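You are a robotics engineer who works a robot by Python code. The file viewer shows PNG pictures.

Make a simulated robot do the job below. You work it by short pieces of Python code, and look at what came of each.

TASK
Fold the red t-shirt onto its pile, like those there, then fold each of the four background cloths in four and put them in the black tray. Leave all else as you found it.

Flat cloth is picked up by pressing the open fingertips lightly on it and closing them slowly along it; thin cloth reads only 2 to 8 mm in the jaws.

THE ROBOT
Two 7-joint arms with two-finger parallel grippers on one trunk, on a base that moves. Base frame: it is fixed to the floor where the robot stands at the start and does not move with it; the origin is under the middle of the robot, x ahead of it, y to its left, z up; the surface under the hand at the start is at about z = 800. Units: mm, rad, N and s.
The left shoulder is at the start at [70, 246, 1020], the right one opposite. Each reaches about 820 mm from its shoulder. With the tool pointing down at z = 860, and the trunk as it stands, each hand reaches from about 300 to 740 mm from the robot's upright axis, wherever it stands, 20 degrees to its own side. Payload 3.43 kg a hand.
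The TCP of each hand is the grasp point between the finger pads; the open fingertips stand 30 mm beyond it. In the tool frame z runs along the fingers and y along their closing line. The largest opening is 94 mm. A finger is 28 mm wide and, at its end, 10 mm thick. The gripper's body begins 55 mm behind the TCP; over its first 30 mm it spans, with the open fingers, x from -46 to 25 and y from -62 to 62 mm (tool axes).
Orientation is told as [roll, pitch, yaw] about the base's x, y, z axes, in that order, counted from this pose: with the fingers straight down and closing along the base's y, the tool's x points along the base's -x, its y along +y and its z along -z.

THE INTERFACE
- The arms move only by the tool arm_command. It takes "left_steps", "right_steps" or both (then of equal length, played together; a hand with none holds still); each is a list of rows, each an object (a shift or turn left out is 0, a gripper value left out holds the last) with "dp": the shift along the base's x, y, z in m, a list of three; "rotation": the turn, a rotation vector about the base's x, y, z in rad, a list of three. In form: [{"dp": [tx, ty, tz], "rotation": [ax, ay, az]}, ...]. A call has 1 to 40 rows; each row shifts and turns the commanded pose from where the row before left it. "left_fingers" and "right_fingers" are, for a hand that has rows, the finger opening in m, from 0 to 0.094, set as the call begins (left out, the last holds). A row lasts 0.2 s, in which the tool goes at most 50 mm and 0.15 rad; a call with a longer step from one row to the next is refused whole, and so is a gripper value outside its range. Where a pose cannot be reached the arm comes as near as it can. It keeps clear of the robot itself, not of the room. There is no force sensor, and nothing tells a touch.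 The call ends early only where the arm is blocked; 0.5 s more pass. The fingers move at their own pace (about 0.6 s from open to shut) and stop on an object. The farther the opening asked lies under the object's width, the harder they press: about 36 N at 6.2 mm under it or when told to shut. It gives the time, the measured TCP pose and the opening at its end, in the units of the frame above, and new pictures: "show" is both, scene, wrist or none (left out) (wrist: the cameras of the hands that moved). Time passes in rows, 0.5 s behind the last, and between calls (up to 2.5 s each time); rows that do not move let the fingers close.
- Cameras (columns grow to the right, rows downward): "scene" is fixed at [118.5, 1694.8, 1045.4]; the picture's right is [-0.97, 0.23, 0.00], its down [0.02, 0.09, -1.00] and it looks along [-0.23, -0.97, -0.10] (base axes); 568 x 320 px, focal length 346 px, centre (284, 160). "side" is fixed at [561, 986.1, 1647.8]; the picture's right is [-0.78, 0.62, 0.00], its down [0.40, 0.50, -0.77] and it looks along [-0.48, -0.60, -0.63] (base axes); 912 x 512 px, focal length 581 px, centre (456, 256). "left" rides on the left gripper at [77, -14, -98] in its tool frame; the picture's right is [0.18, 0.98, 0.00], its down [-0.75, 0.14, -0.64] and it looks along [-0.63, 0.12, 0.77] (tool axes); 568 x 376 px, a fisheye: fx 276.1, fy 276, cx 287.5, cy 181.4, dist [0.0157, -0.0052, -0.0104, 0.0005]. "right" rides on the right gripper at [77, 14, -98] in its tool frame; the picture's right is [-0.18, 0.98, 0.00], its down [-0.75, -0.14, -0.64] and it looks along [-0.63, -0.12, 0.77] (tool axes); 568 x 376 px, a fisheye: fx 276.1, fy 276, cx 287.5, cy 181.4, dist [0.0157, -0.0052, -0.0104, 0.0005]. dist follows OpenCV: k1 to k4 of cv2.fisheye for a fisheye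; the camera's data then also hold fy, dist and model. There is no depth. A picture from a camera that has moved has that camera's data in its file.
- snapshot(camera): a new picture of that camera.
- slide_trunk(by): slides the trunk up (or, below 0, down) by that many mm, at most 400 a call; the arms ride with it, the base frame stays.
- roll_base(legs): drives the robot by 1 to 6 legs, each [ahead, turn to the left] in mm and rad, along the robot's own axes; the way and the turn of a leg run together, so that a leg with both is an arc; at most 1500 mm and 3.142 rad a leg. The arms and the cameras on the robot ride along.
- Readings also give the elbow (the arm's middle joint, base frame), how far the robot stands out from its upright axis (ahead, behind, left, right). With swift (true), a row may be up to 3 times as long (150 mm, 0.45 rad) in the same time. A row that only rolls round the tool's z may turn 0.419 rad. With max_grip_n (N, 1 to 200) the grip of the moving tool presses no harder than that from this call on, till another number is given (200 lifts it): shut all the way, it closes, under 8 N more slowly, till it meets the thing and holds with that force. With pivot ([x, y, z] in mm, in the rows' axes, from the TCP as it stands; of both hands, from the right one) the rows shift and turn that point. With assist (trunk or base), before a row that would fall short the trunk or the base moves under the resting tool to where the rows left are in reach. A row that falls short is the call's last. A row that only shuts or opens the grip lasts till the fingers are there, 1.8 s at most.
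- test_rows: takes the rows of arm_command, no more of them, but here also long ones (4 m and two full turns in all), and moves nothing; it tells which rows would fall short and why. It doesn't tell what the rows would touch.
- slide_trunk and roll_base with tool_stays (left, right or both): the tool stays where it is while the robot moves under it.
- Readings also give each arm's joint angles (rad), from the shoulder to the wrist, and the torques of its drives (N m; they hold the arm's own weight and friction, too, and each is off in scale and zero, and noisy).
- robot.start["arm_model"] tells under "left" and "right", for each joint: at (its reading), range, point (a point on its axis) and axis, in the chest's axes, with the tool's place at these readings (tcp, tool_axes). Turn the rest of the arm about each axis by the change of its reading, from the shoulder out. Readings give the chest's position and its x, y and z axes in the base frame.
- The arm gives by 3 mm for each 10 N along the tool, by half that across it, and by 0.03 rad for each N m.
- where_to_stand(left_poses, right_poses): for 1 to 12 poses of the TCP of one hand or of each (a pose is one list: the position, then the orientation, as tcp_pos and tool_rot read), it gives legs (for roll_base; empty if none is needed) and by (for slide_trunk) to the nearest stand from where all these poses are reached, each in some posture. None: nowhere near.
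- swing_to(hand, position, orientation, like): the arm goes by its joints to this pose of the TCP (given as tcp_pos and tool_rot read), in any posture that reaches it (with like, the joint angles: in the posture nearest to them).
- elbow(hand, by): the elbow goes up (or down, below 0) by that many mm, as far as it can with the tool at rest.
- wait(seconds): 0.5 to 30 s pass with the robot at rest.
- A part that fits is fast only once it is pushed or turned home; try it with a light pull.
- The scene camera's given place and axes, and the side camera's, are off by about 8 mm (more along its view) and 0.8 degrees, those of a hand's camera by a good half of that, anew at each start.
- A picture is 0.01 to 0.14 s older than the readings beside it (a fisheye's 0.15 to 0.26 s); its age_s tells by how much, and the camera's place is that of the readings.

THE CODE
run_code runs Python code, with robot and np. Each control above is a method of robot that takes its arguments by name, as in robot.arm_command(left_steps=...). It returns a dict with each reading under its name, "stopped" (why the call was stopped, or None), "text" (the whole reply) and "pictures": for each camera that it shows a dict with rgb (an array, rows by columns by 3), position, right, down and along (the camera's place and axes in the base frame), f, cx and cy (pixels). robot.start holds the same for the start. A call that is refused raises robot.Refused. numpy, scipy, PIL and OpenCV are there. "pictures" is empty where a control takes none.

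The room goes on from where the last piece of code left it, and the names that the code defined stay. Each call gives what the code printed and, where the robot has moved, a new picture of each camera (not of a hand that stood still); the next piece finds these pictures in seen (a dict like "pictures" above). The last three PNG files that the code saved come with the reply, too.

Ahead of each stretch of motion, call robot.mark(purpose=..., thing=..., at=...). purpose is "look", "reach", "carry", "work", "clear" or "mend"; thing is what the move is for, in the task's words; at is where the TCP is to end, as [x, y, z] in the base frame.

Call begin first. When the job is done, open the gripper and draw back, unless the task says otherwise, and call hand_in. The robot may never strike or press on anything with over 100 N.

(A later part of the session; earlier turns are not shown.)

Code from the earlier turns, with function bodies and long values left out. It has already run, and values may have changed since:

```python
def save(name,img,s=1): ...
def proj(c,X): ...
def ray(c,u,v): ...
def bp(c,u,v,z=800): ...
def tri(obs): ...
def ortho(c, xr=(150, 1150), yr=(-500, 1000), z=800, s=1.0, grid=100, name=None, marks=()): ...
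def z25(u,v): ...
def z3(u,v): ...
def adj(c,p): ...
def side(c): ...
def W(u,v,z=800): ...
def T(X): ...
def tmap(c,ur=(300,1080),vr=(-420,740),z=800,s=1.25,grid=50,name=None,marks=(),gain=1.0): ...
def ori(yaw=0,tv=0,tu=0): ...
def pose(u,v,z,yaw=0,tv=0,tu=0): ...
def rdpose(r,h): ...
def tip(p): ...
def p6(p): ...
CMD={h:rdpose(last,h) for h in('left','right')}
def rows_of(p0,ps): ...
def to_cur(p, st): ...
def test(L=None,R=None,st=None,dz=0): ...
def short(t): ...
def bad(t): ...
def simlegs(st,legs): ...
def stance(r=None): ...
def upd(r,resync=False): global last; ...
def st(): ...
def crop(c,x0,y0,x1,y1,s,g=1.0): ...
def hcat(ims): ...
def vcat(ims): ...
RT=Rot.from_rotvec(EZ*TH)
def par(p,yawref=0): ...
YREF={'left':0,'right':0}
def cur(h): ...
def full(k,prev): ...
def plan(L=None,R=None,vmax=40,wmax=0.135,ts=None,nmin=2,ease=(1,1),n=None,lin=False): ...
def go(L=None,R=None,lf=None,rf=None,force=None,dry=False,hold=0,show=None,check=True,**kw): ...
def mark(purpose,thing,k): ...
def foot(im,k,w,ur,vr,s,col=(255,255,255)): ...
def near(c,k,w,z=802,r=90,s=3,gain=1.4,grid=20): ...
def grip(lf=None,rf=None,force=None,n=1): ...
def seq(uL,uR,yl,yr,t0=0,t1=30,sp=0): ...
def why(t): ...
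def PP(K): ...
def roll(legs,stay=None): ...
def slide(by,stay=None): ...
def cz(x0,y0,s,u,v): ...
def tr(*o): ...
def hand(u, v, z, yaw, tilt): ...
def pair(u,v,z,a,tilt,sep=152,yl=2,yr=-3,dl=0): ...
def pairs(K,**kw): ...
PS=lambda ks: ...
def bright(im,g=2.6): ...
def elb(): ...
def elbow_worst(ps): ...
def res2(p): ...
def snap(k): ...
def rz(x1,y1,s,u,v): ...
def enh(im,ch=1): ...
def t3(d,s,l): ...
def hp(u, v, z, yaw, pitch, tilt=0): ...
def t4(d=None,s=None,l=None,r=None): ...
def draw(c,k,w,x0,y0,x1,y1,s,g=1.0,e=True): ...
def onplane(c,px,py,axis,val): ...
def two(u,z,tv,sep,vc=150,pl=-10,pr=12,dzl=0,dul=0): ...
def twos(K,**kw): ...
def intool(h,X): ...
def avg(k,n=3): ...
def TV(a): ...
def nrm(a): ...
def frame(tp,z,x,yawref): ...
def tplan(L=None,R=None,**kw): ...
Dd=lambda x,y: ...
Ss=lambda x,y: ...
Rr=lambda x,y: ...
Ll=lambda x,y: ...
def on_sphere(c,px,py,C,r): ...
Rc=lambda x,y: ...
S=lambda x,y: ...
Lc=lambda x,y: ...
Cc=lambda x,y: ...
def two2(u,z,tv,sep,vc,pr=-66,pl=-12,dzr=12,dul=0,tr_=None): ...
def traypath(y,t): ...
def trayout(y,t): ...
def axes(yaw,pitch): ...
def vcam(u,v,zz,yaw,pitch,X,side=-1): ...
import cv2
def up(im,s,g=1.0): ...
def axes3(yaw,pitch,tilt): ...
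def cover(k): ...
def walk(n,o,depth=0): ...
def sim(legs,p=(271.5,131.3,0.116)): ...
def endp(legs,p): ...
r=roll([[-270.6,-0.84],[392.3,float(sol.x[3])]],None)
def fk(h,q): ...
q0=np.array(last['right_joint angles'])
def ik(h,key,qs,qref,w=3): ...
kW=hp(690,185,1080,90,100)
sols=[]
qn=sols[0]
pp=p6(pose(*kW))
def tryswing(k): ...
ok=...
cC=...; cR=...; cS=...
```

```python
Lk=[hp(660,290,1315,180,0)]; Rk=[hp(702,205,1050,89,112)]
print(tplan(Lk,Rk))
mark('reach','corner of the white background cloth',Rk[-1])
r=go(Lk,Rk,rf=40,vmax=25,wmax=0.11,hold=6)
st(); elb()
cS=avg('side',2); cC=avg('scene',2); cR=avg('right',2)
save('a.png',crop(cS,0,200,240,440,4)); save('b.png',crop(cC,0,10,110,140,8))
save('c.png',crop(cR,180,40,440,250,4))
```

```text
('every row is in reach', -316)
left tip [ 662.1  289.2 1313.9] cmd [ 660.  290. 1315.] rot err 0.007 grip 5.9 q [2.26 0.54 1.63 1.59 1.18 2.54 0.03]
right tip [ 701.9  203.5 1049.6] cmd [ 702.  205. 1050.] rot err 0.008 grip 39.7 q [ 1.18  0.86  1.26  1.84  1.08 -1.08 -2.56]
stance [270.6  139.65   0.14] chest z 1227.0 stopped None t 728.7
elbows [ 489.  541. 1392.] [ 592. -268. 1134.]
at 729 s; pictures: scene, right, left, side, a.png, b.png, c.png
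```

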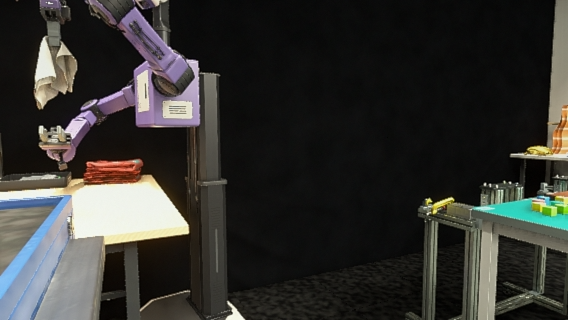

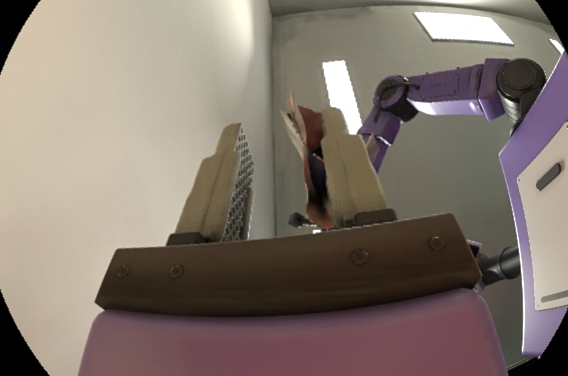

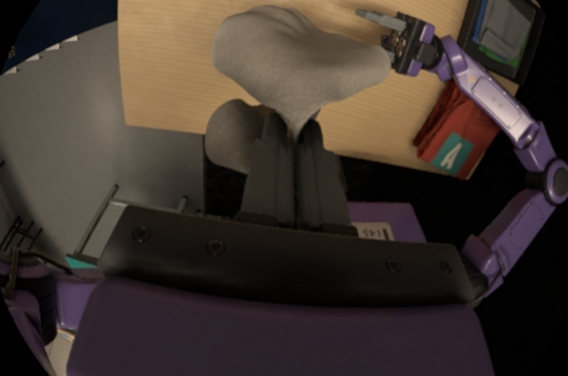

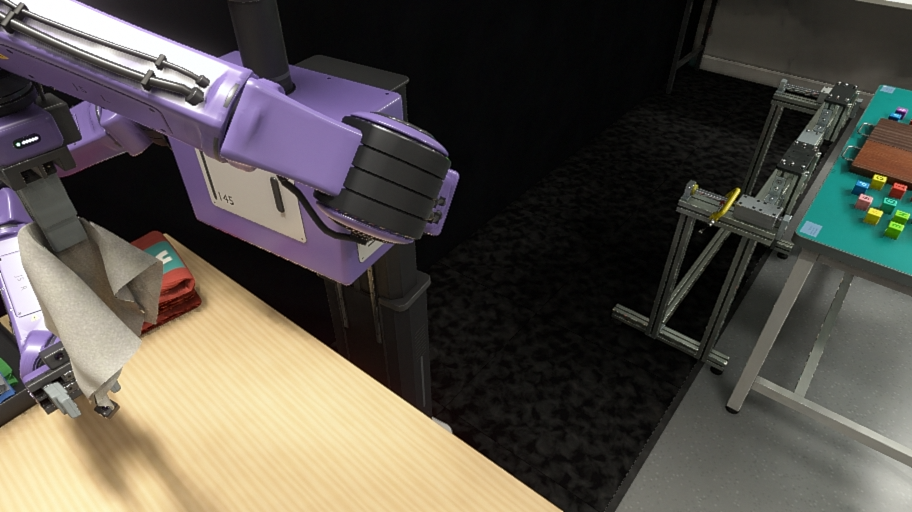

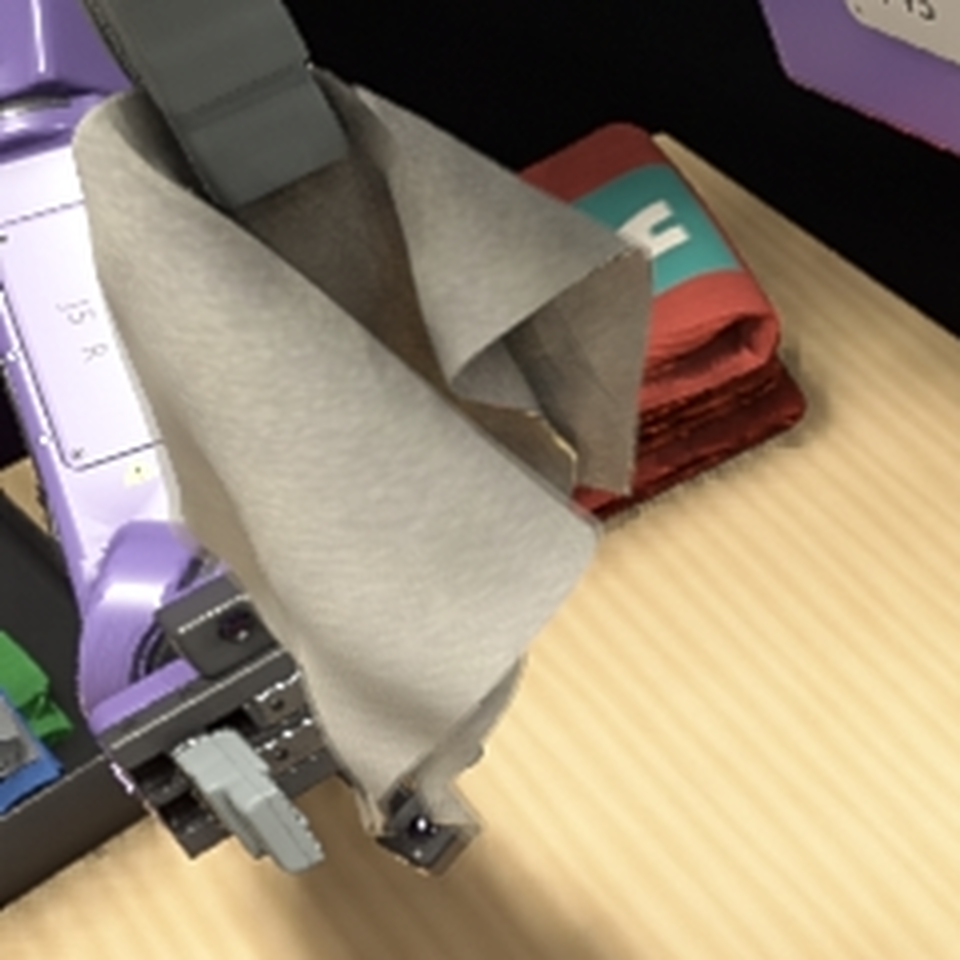

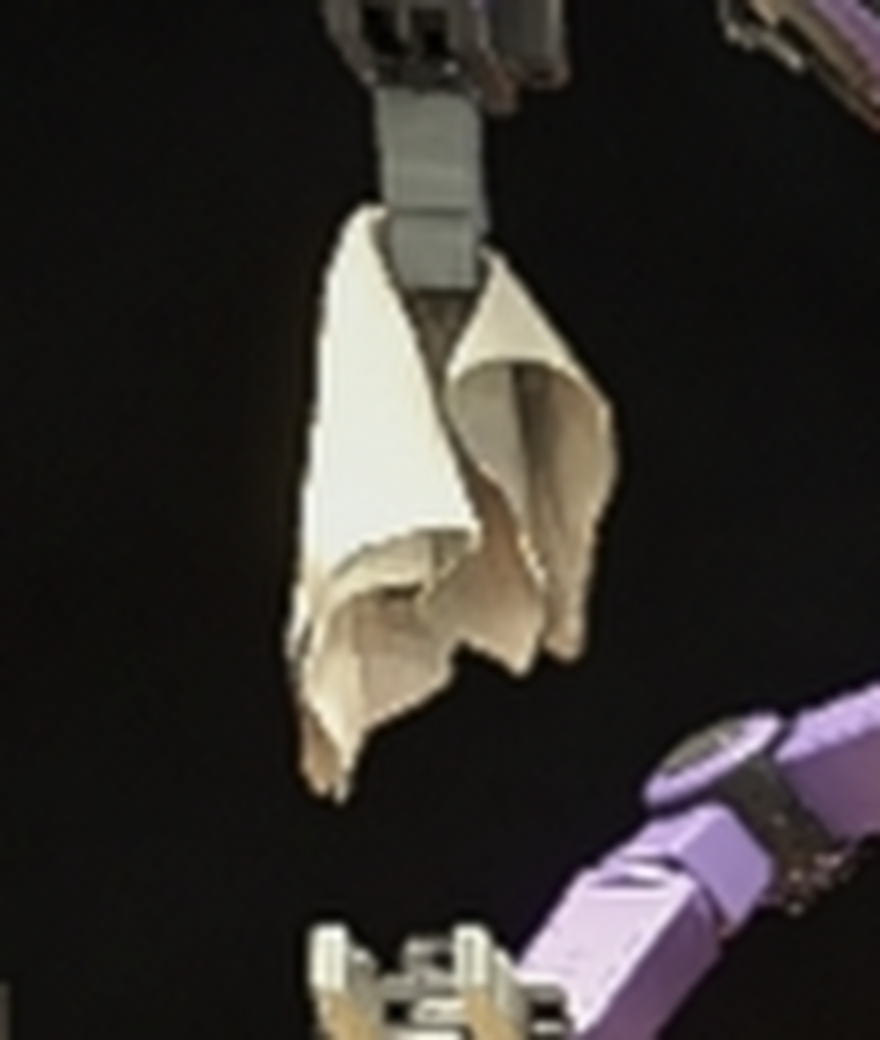

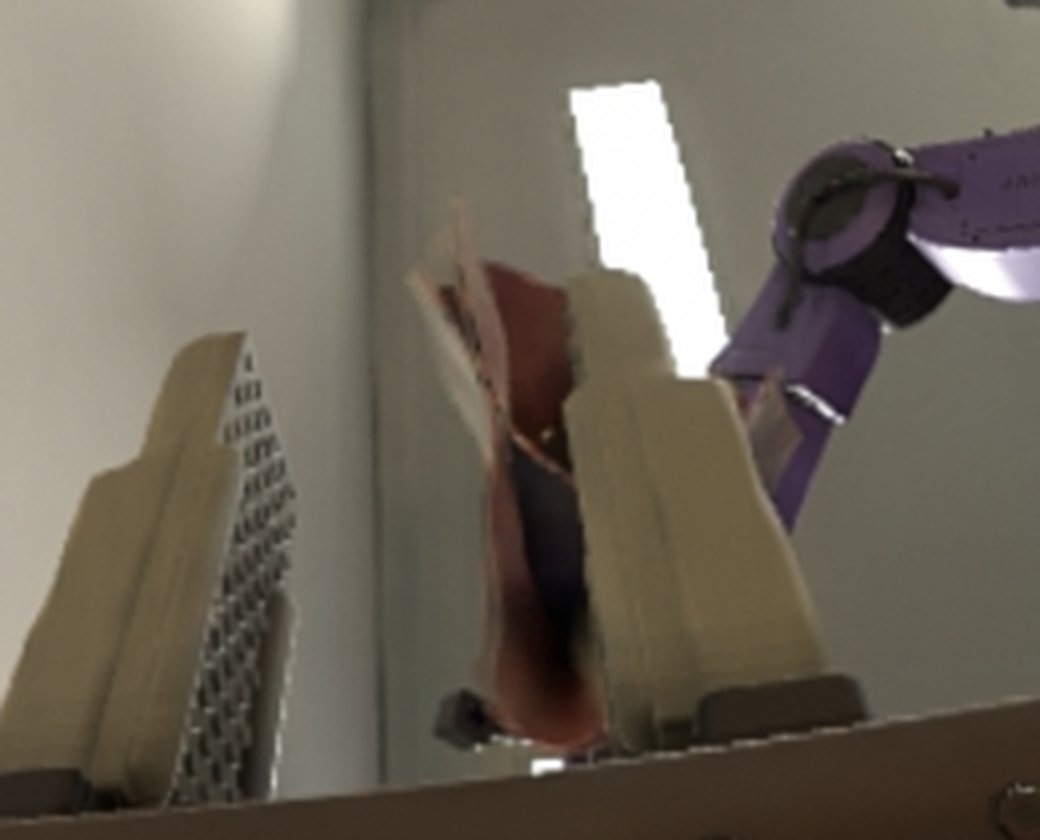

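```python
S_=[];C_=[];R_s=[]
for i in range(3):
    S_.append(snap('side')); C_.append(snap('scene')); R_s.append(snap('right'))
save('a.png',hcat([crop(c,60,330,160,430,5) for c in S_])); save('b.png',hcat([crop(c,25,65,85,120,8) for c in C_]))
save('c.png',hcat([crop(c,262,70,342,190,6) for c in R_s]))
st()
```

```text
left tip [ 662.1  289.2 1313.9] cmd [ 660.  290. 1315.] rot err 0.007 grip 5.9 q [2.26 0.54 1.63 1.59 1.18 2.54 0.03]
right tip [ 701.9  203.5 1049.6] cmd [ 702.  205. 1050.] rot err 0.008 grip 39.7 q [ 1.18  0.86  1.26  1.84  1.08 -1.08 -2.56]
stance [270.6  139.65   0.14] chest z 1227.0 stopped None t 728.7
at 733 s; pictures: a.png, b.png, c.png
```

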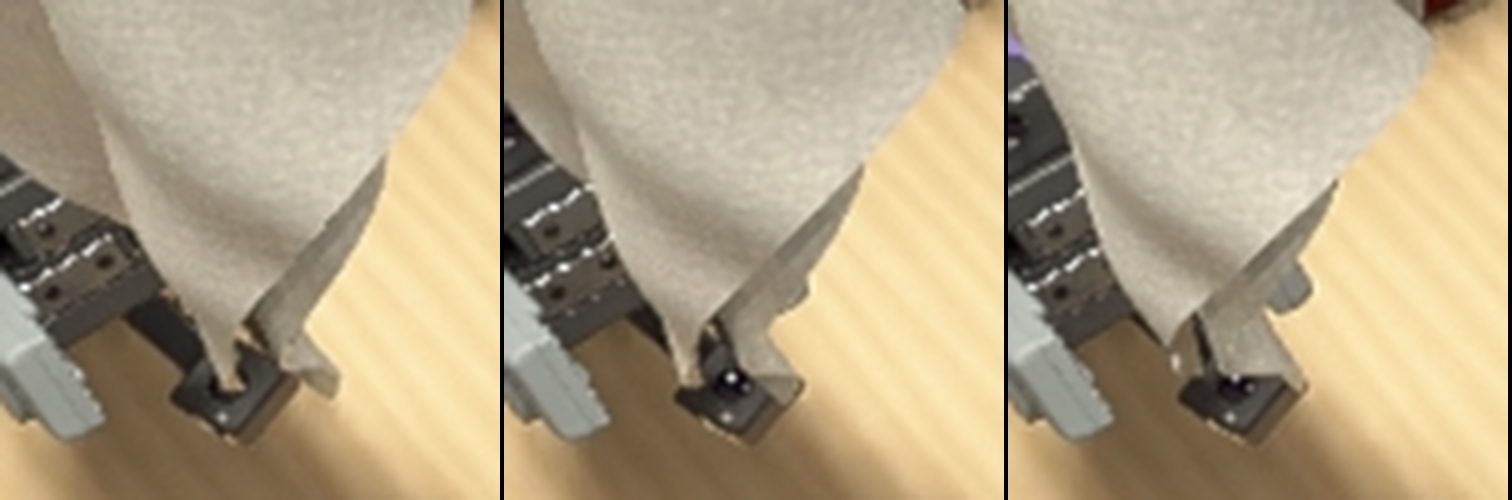

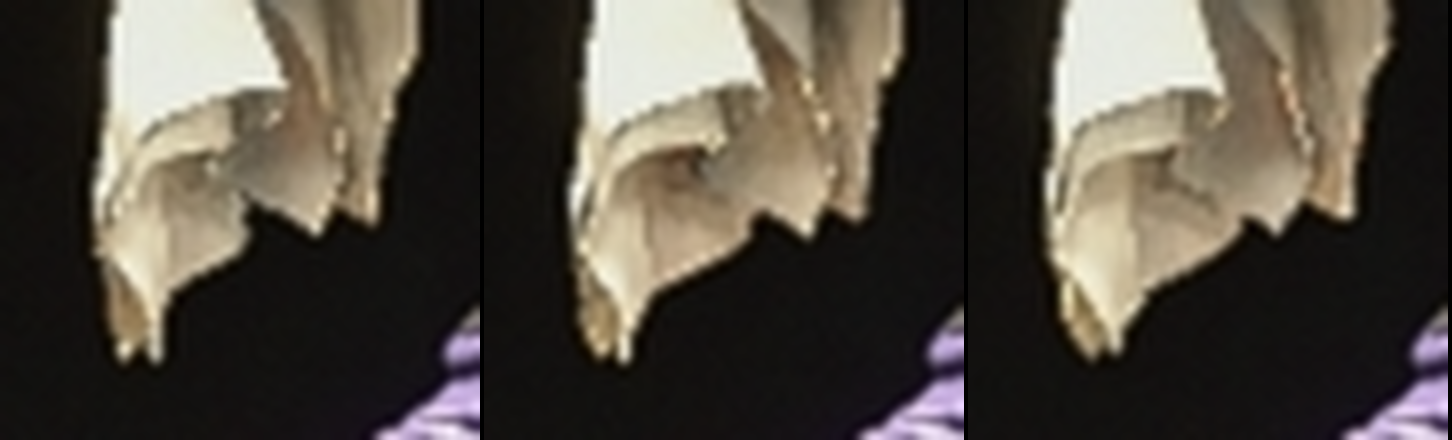

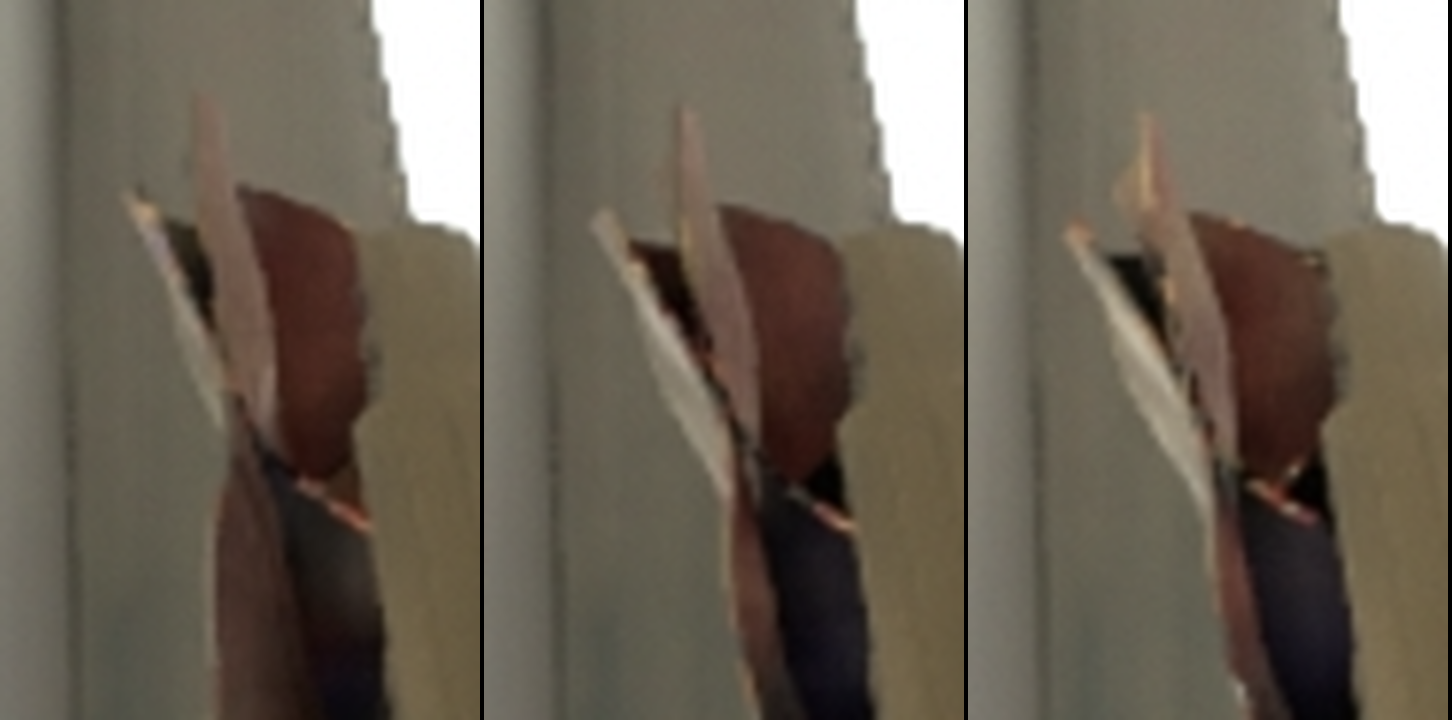

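```python
i=1
print('D',tr((S_[i],(97.2,407)),(C_[i],(39.5,109.7)),(R_s[i],(281,105.3))))
print('C',tr((S_[i],(119.2,407)),(C_[i],(42.6,110.4)),(R_s[i],(296,87.5))))
print('D',tr((C_[i],(39.5,109.7)),(R_s[i],(281,105.3))))
print('C',tr((C_[i],(42.6,110.4)),(R_s[i],(296,87.5))))
print('B',tr((cS,(157,323)),(cC,(71,92))), tr((cC,(71,92)),(cR,(374,133))), tr((cC,(65,94)),(cR,(374,133))))
cS=snap('side');cC=snap('scene');cR=snap('right')
save('a.png',crop(cS,0,200,200,440,5)); save('b.png',crop(cC,20,30,100,125,11))
save('c.png',crop(cR,260,70,400,240,6,1.5))
```

```text
D (array([ 711.7,  289.9, 1109.1]), array([1.9, 0.7, 2.3]))
C (array([ 697.9,  308.3, 1107.1]), array([2.9, 2.3, 1.2]))
D (array([ 712.5,  288.2, 1109.1]), array([1.2, 1.2]))
C (array([ 699.4,  306.8, 1106.7]), array([0.9, 0.9]))
B (array([ 621.1,  294.2, 1168.2]), array([1.4, 1.4])) (array([ 623.6,  288.5, 1168.3]), array([0.7, 0.7])) (array([ 633.6,  282.7, 1160.4]), array([7.1, 7.1]))
at 735 s; pictures: a.png, b.png, c.png
```

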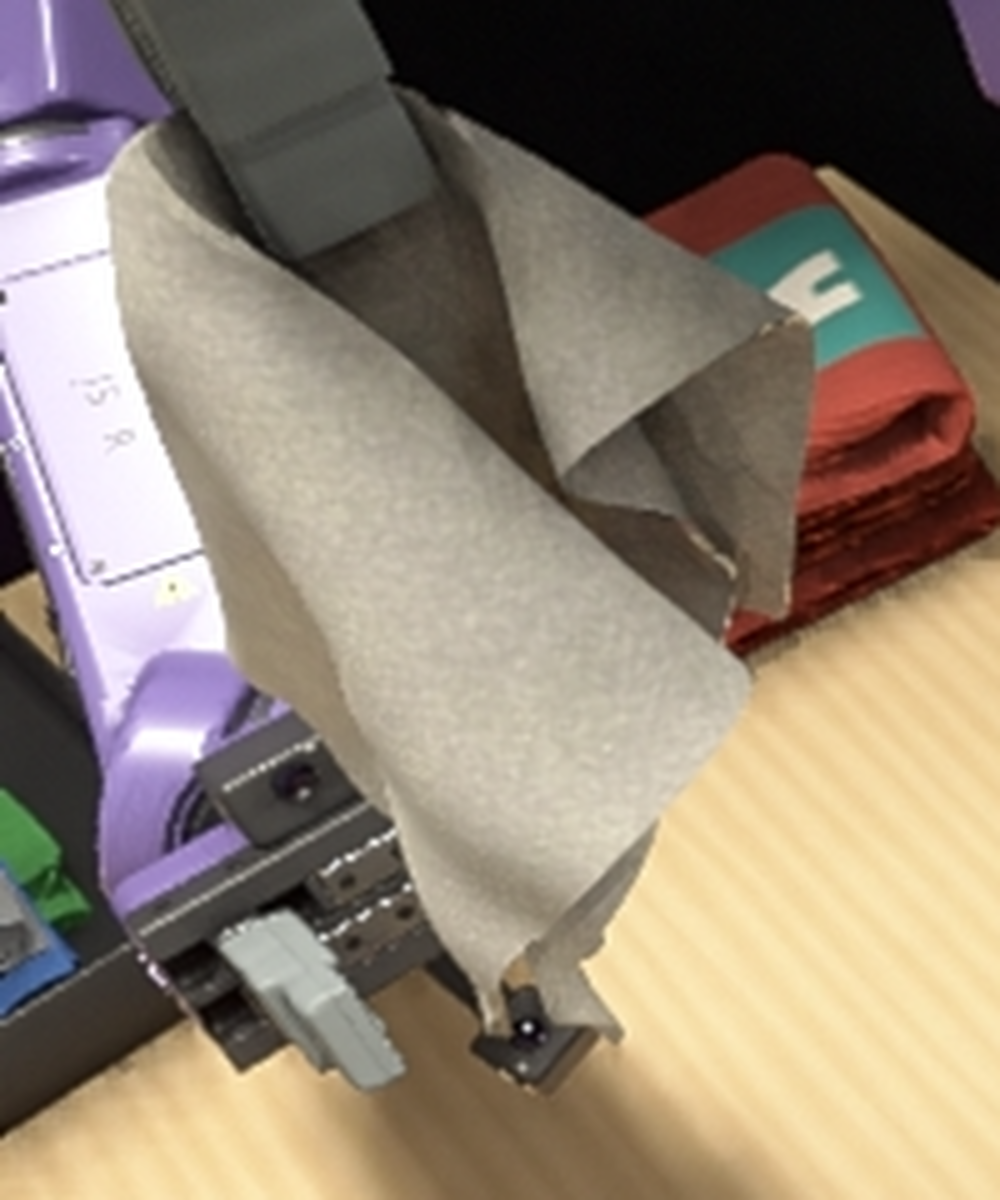

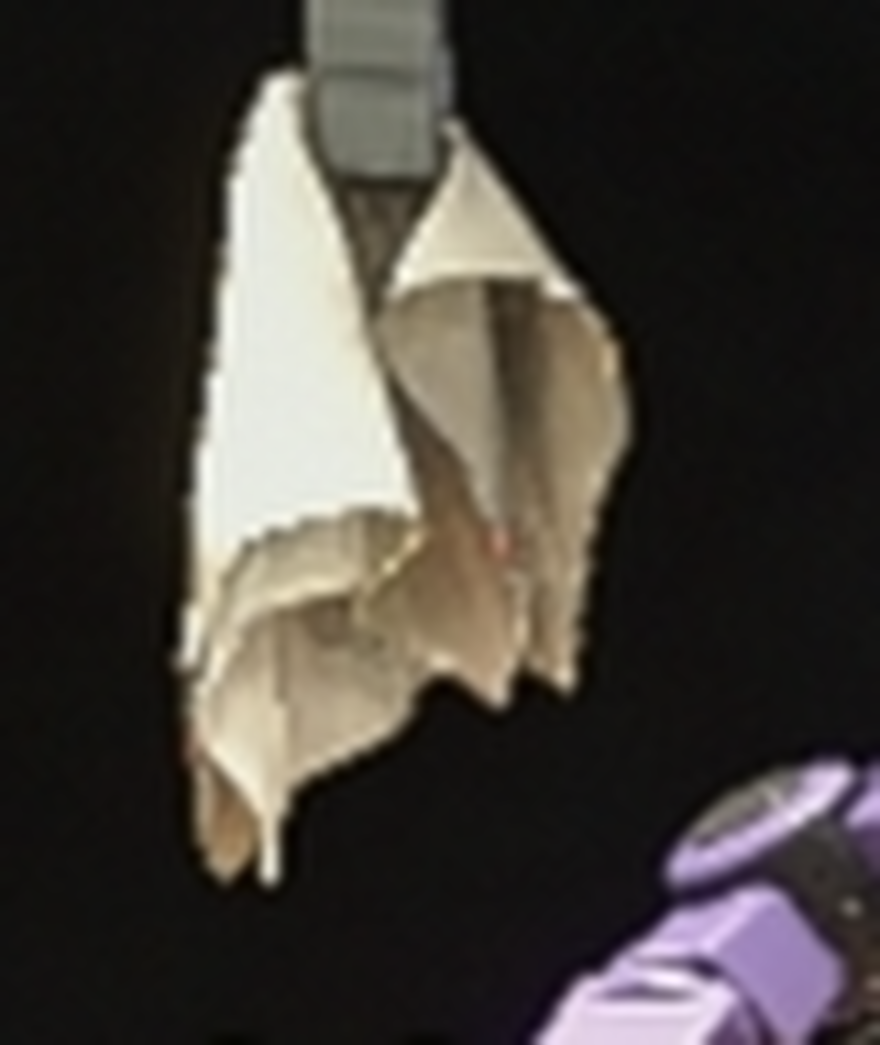

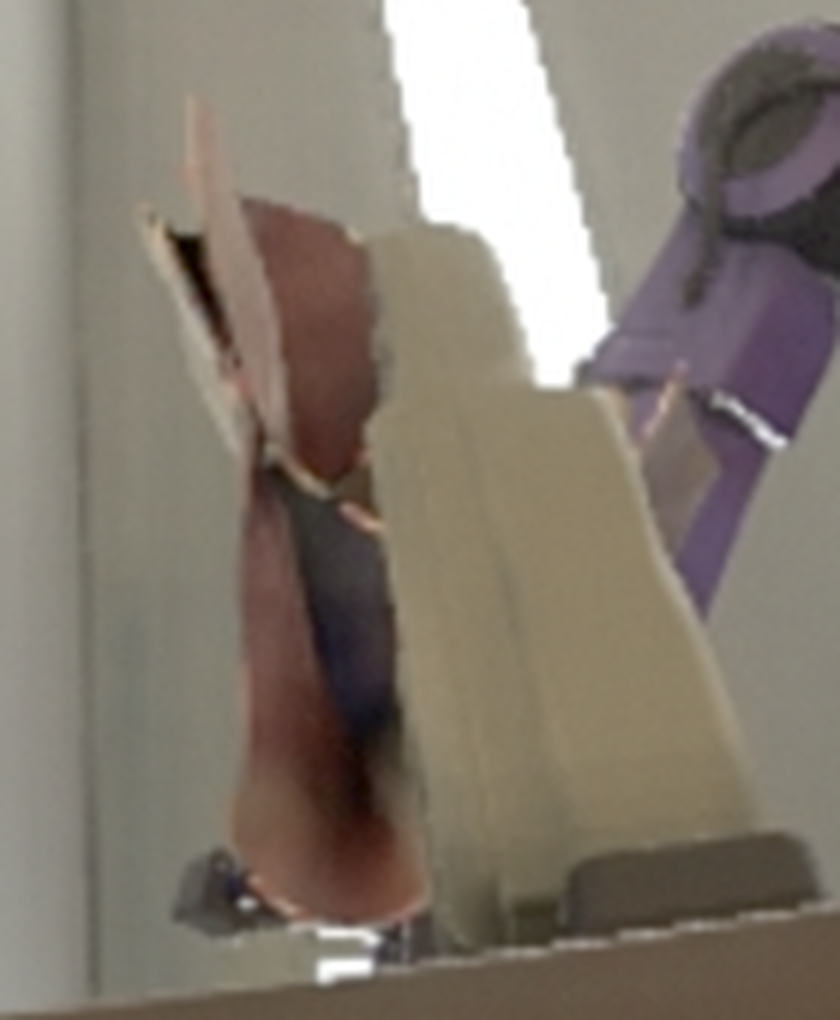

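```python
S_=[snap('side') for i in range(12)]
ims=[crop(c,70,360,140,425,5) for c in S_]
save('a.png',vcat([hcat(ims[0:4]),hcat(ims[4:8]),hcat(ims[8:12])]))
R_s=[snap('right') for i in range(8)]
ims=[crop(c,270,75,330,165,5,1.4) for c in R_s]
save('b.png',vcat([hcat(ims[0:4]),hcat(ims[4:8])]))
print(S_[0].keys())
```

```text
dict_keys(['position', 'right', 'down', 'along', 'f', 'cx', 'cy', 'age_s', 'rgb'])
at 741 s; pictures: a.png, b.png
```

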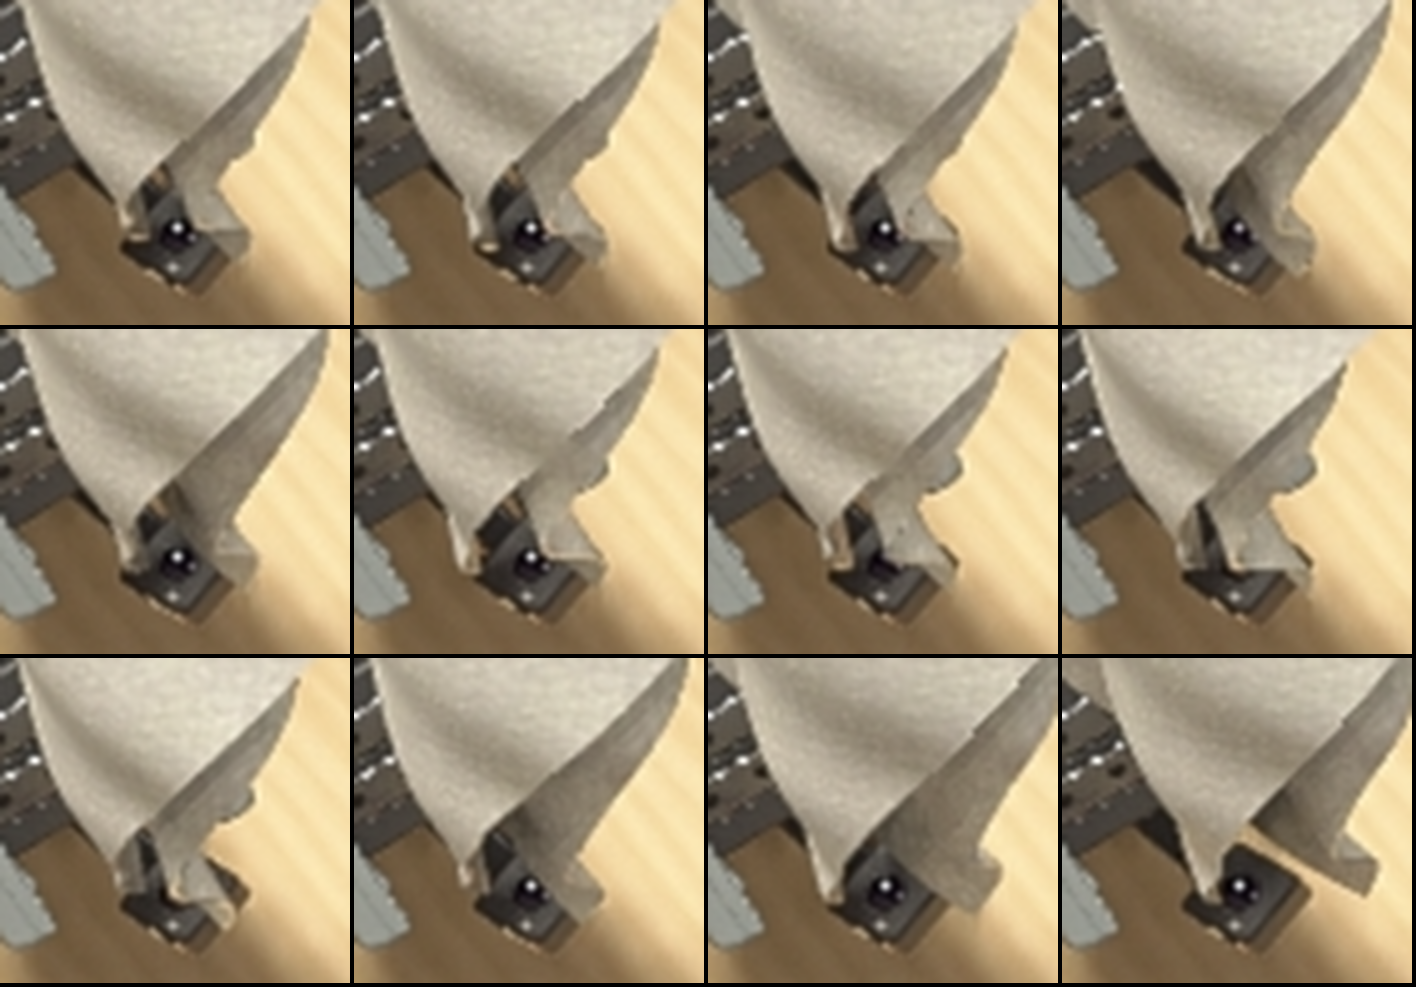

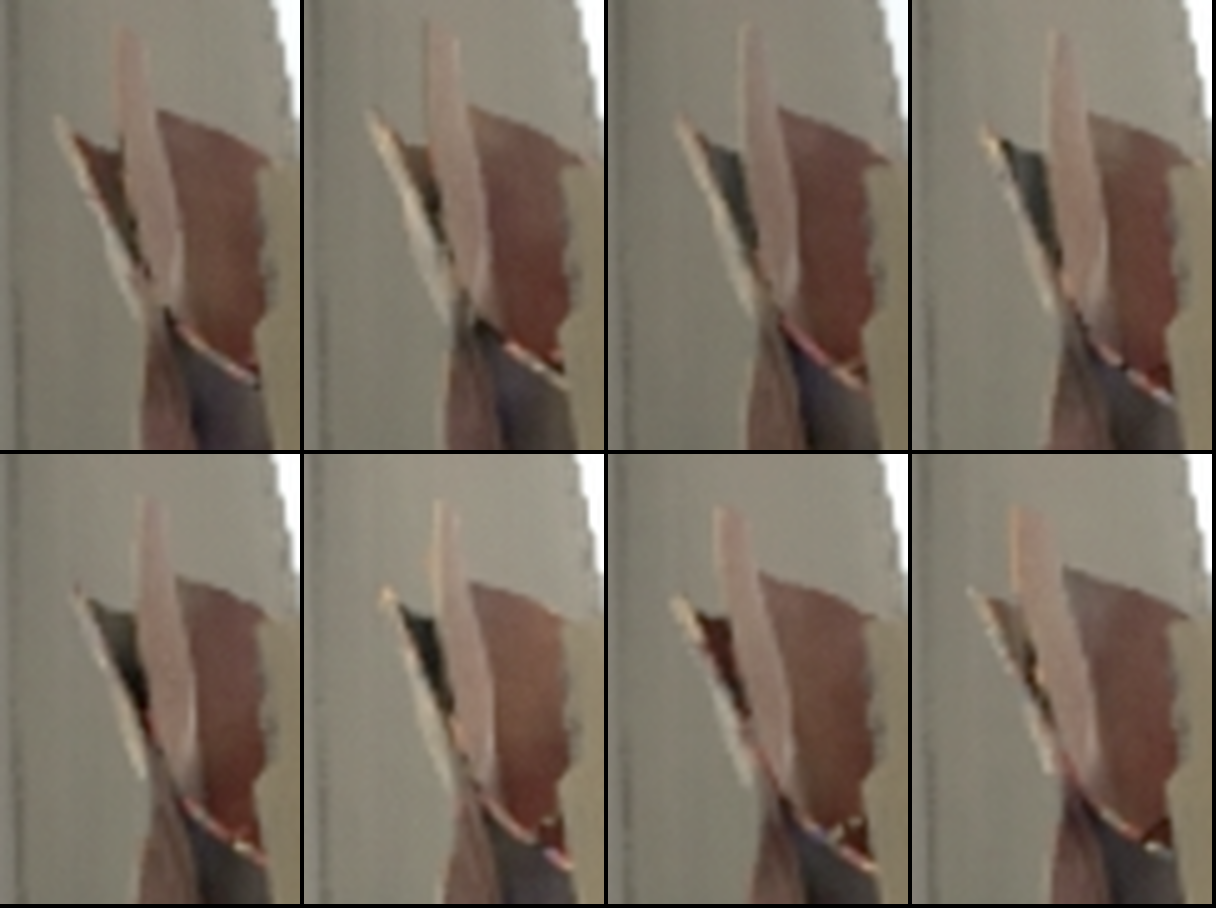

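```python
Dc=np.array([289.,1109.]); f2=np.array([.707,.707]); n2=np.array([-.707,.707])
def kk(u,nn,ff,pitch=135,yaw=89): 
    p=Dc+nn*n2+ff*f2; return hp(u,p[0],p[1],yaw,pitch)
Rk=[kk(726,-16,-35,128),kk(733,-18,27)]
print(tplan(None,Rk+[kk(710,-17,28),kk(710,11,23)]))
mark('reach','corner of the white background cloth',kk(710,11,23))
r=go(None,Rk,rf=24,vmax=22,hold=1)
st(); elb()
cS=snap('side');cC=snap('scene');cR=snap('right')
save('a.png',crop(cS,30,320,170,450,7)); save('b.png',crop(cC,10,70,80,140,12))
save('c.png',crop(cR,200,40,440,250,4,1.3))
```

```text
('every row is in reach', -263)
left tip [ 661.5  291.1 1313.2] cmd [ 660.  290. 1315.] rot err 0.002 grip 5.9 q [2.25 0.55 1.64 1.59 1.19 2.54 0.04]
right tip [ 733.9  318.7 1113.9] cmd [ 733.   320.8 1115.4] rot err 0.008 grip 23.5 q [ 1.03  0.34  1.48  1.39  1.28 -1.35 -2.5 ]
stance [270.6  139.65   0.14] chest z 1226.7 stopped None t 745.7
elbows [ 492.  542. 1389.] [ 624. -129. 1077.]
at 746 s; pictures: scene, right, side, a.png, b.png, c.png
```

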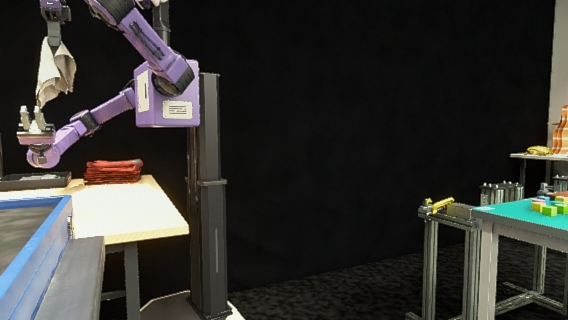

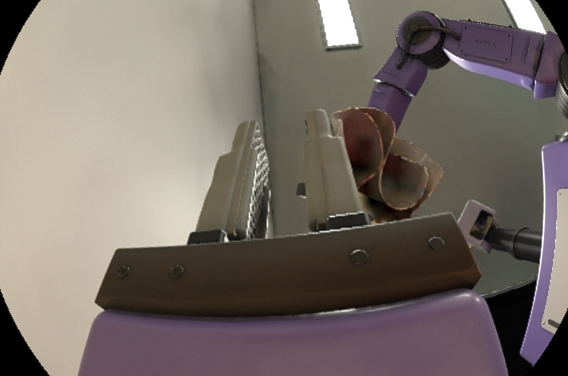

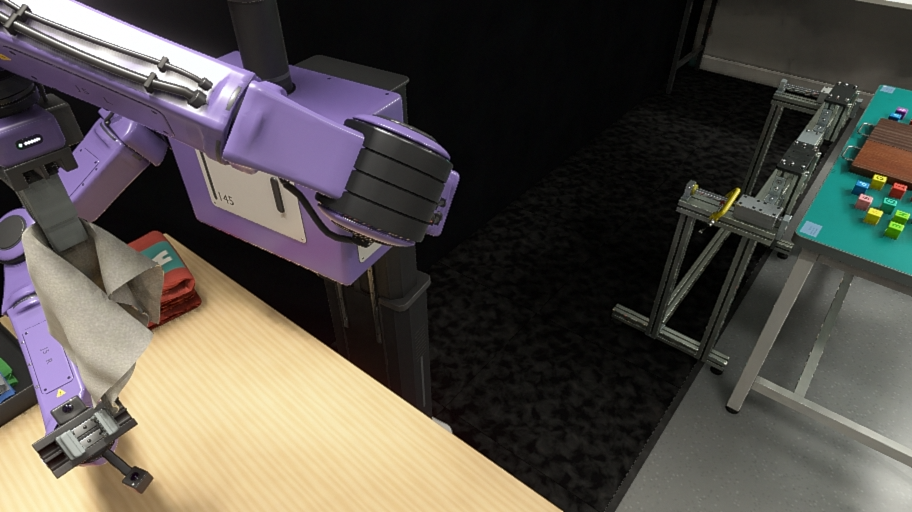

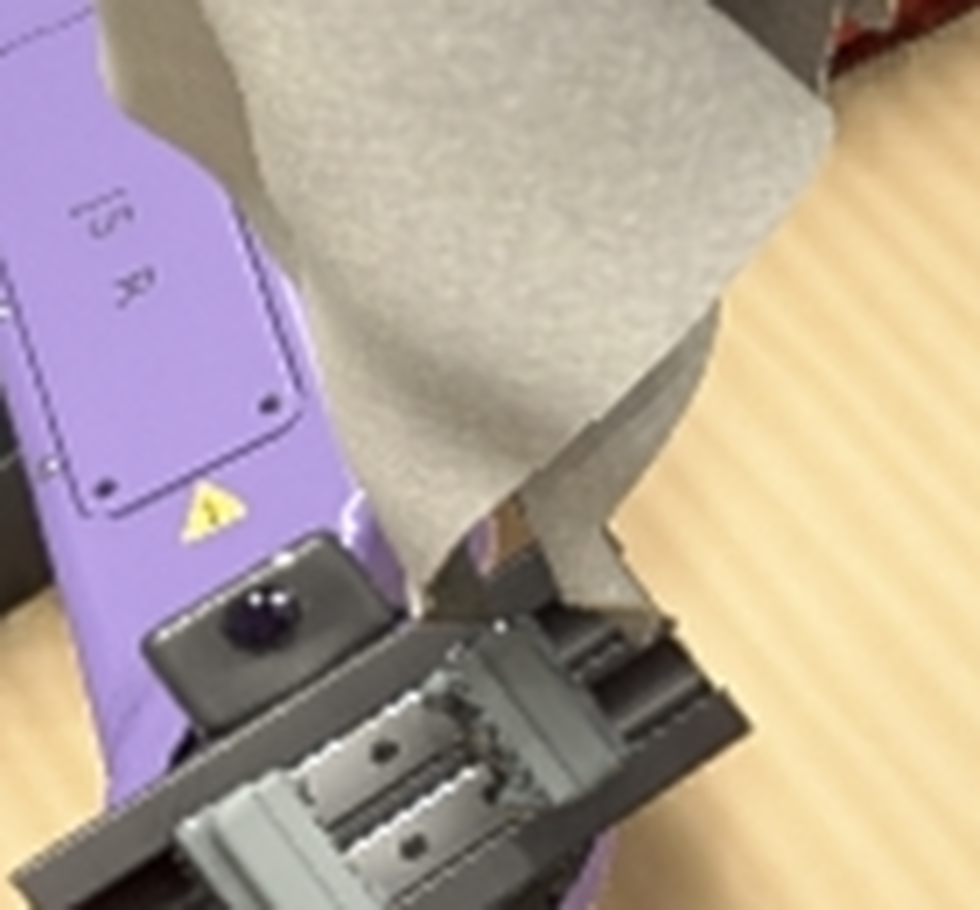

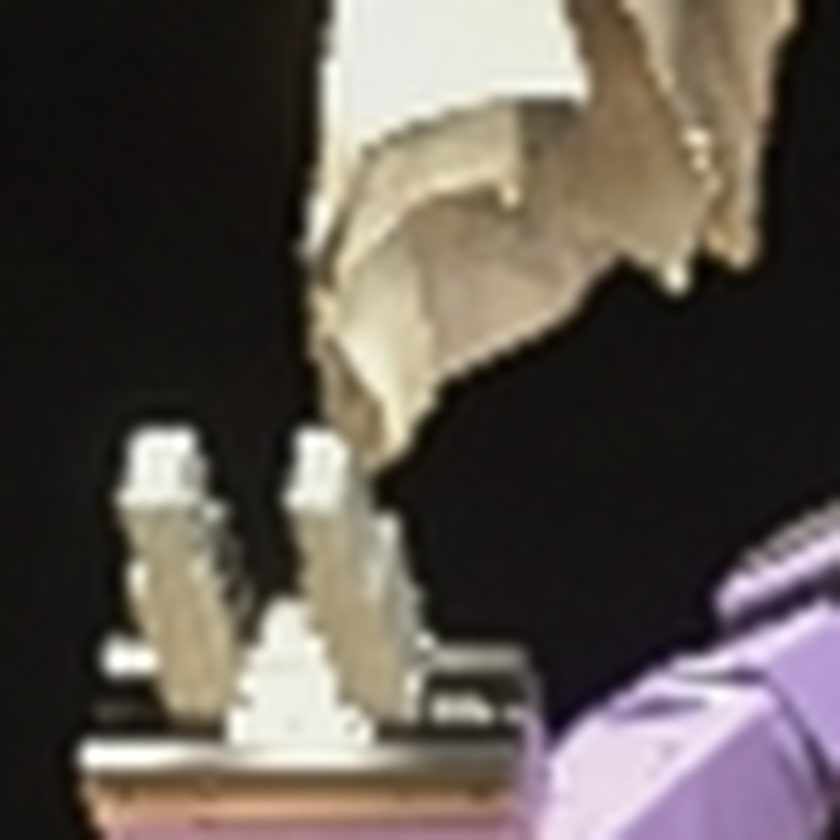

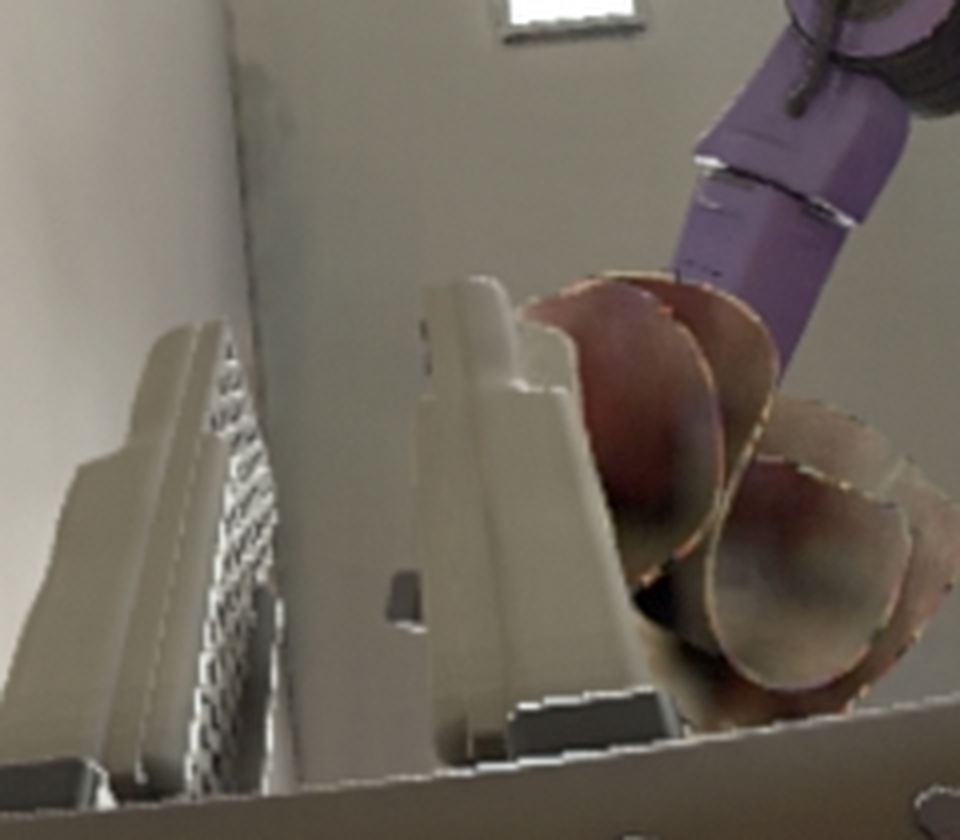

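```python
r=go(None,[kk(722,-18,28),kk(710,-15,29),kk(708,-4,28),kk(709,12,25)],vmax=11,hold=1)
st()
cS=snap('side');cC=snap('scene');cR=snap('right')
save('a.png',crop(cS,30,320,170,450,7)); save('b.png',crop(cC,10,70,80,140,12))
save('c.png',crop(cR,200,40,440,250,4,1.3))
```

```text
left tip [ 661.6  291.1 1313.2] cmd [ 660.  290. 1315.] rot err 0.004 grip 5.9 q [2.25 0.55 1.64 1.59 1.19 2.54 0.04]
right tip [ 709.1  298.1 1134.6] cmd [ 709.   298.2 1135.2] rot err 0.008 grip 23.5 q [ 1.04  0.46  1.48  1.6   1.28 -1.28 -2.6 ]
stance [270.6  139.65   0.14] chest z 1226.7 stopped None t 750.6
at 751 s; pictures: scene, right, side, a.png, b.png, c.png
```

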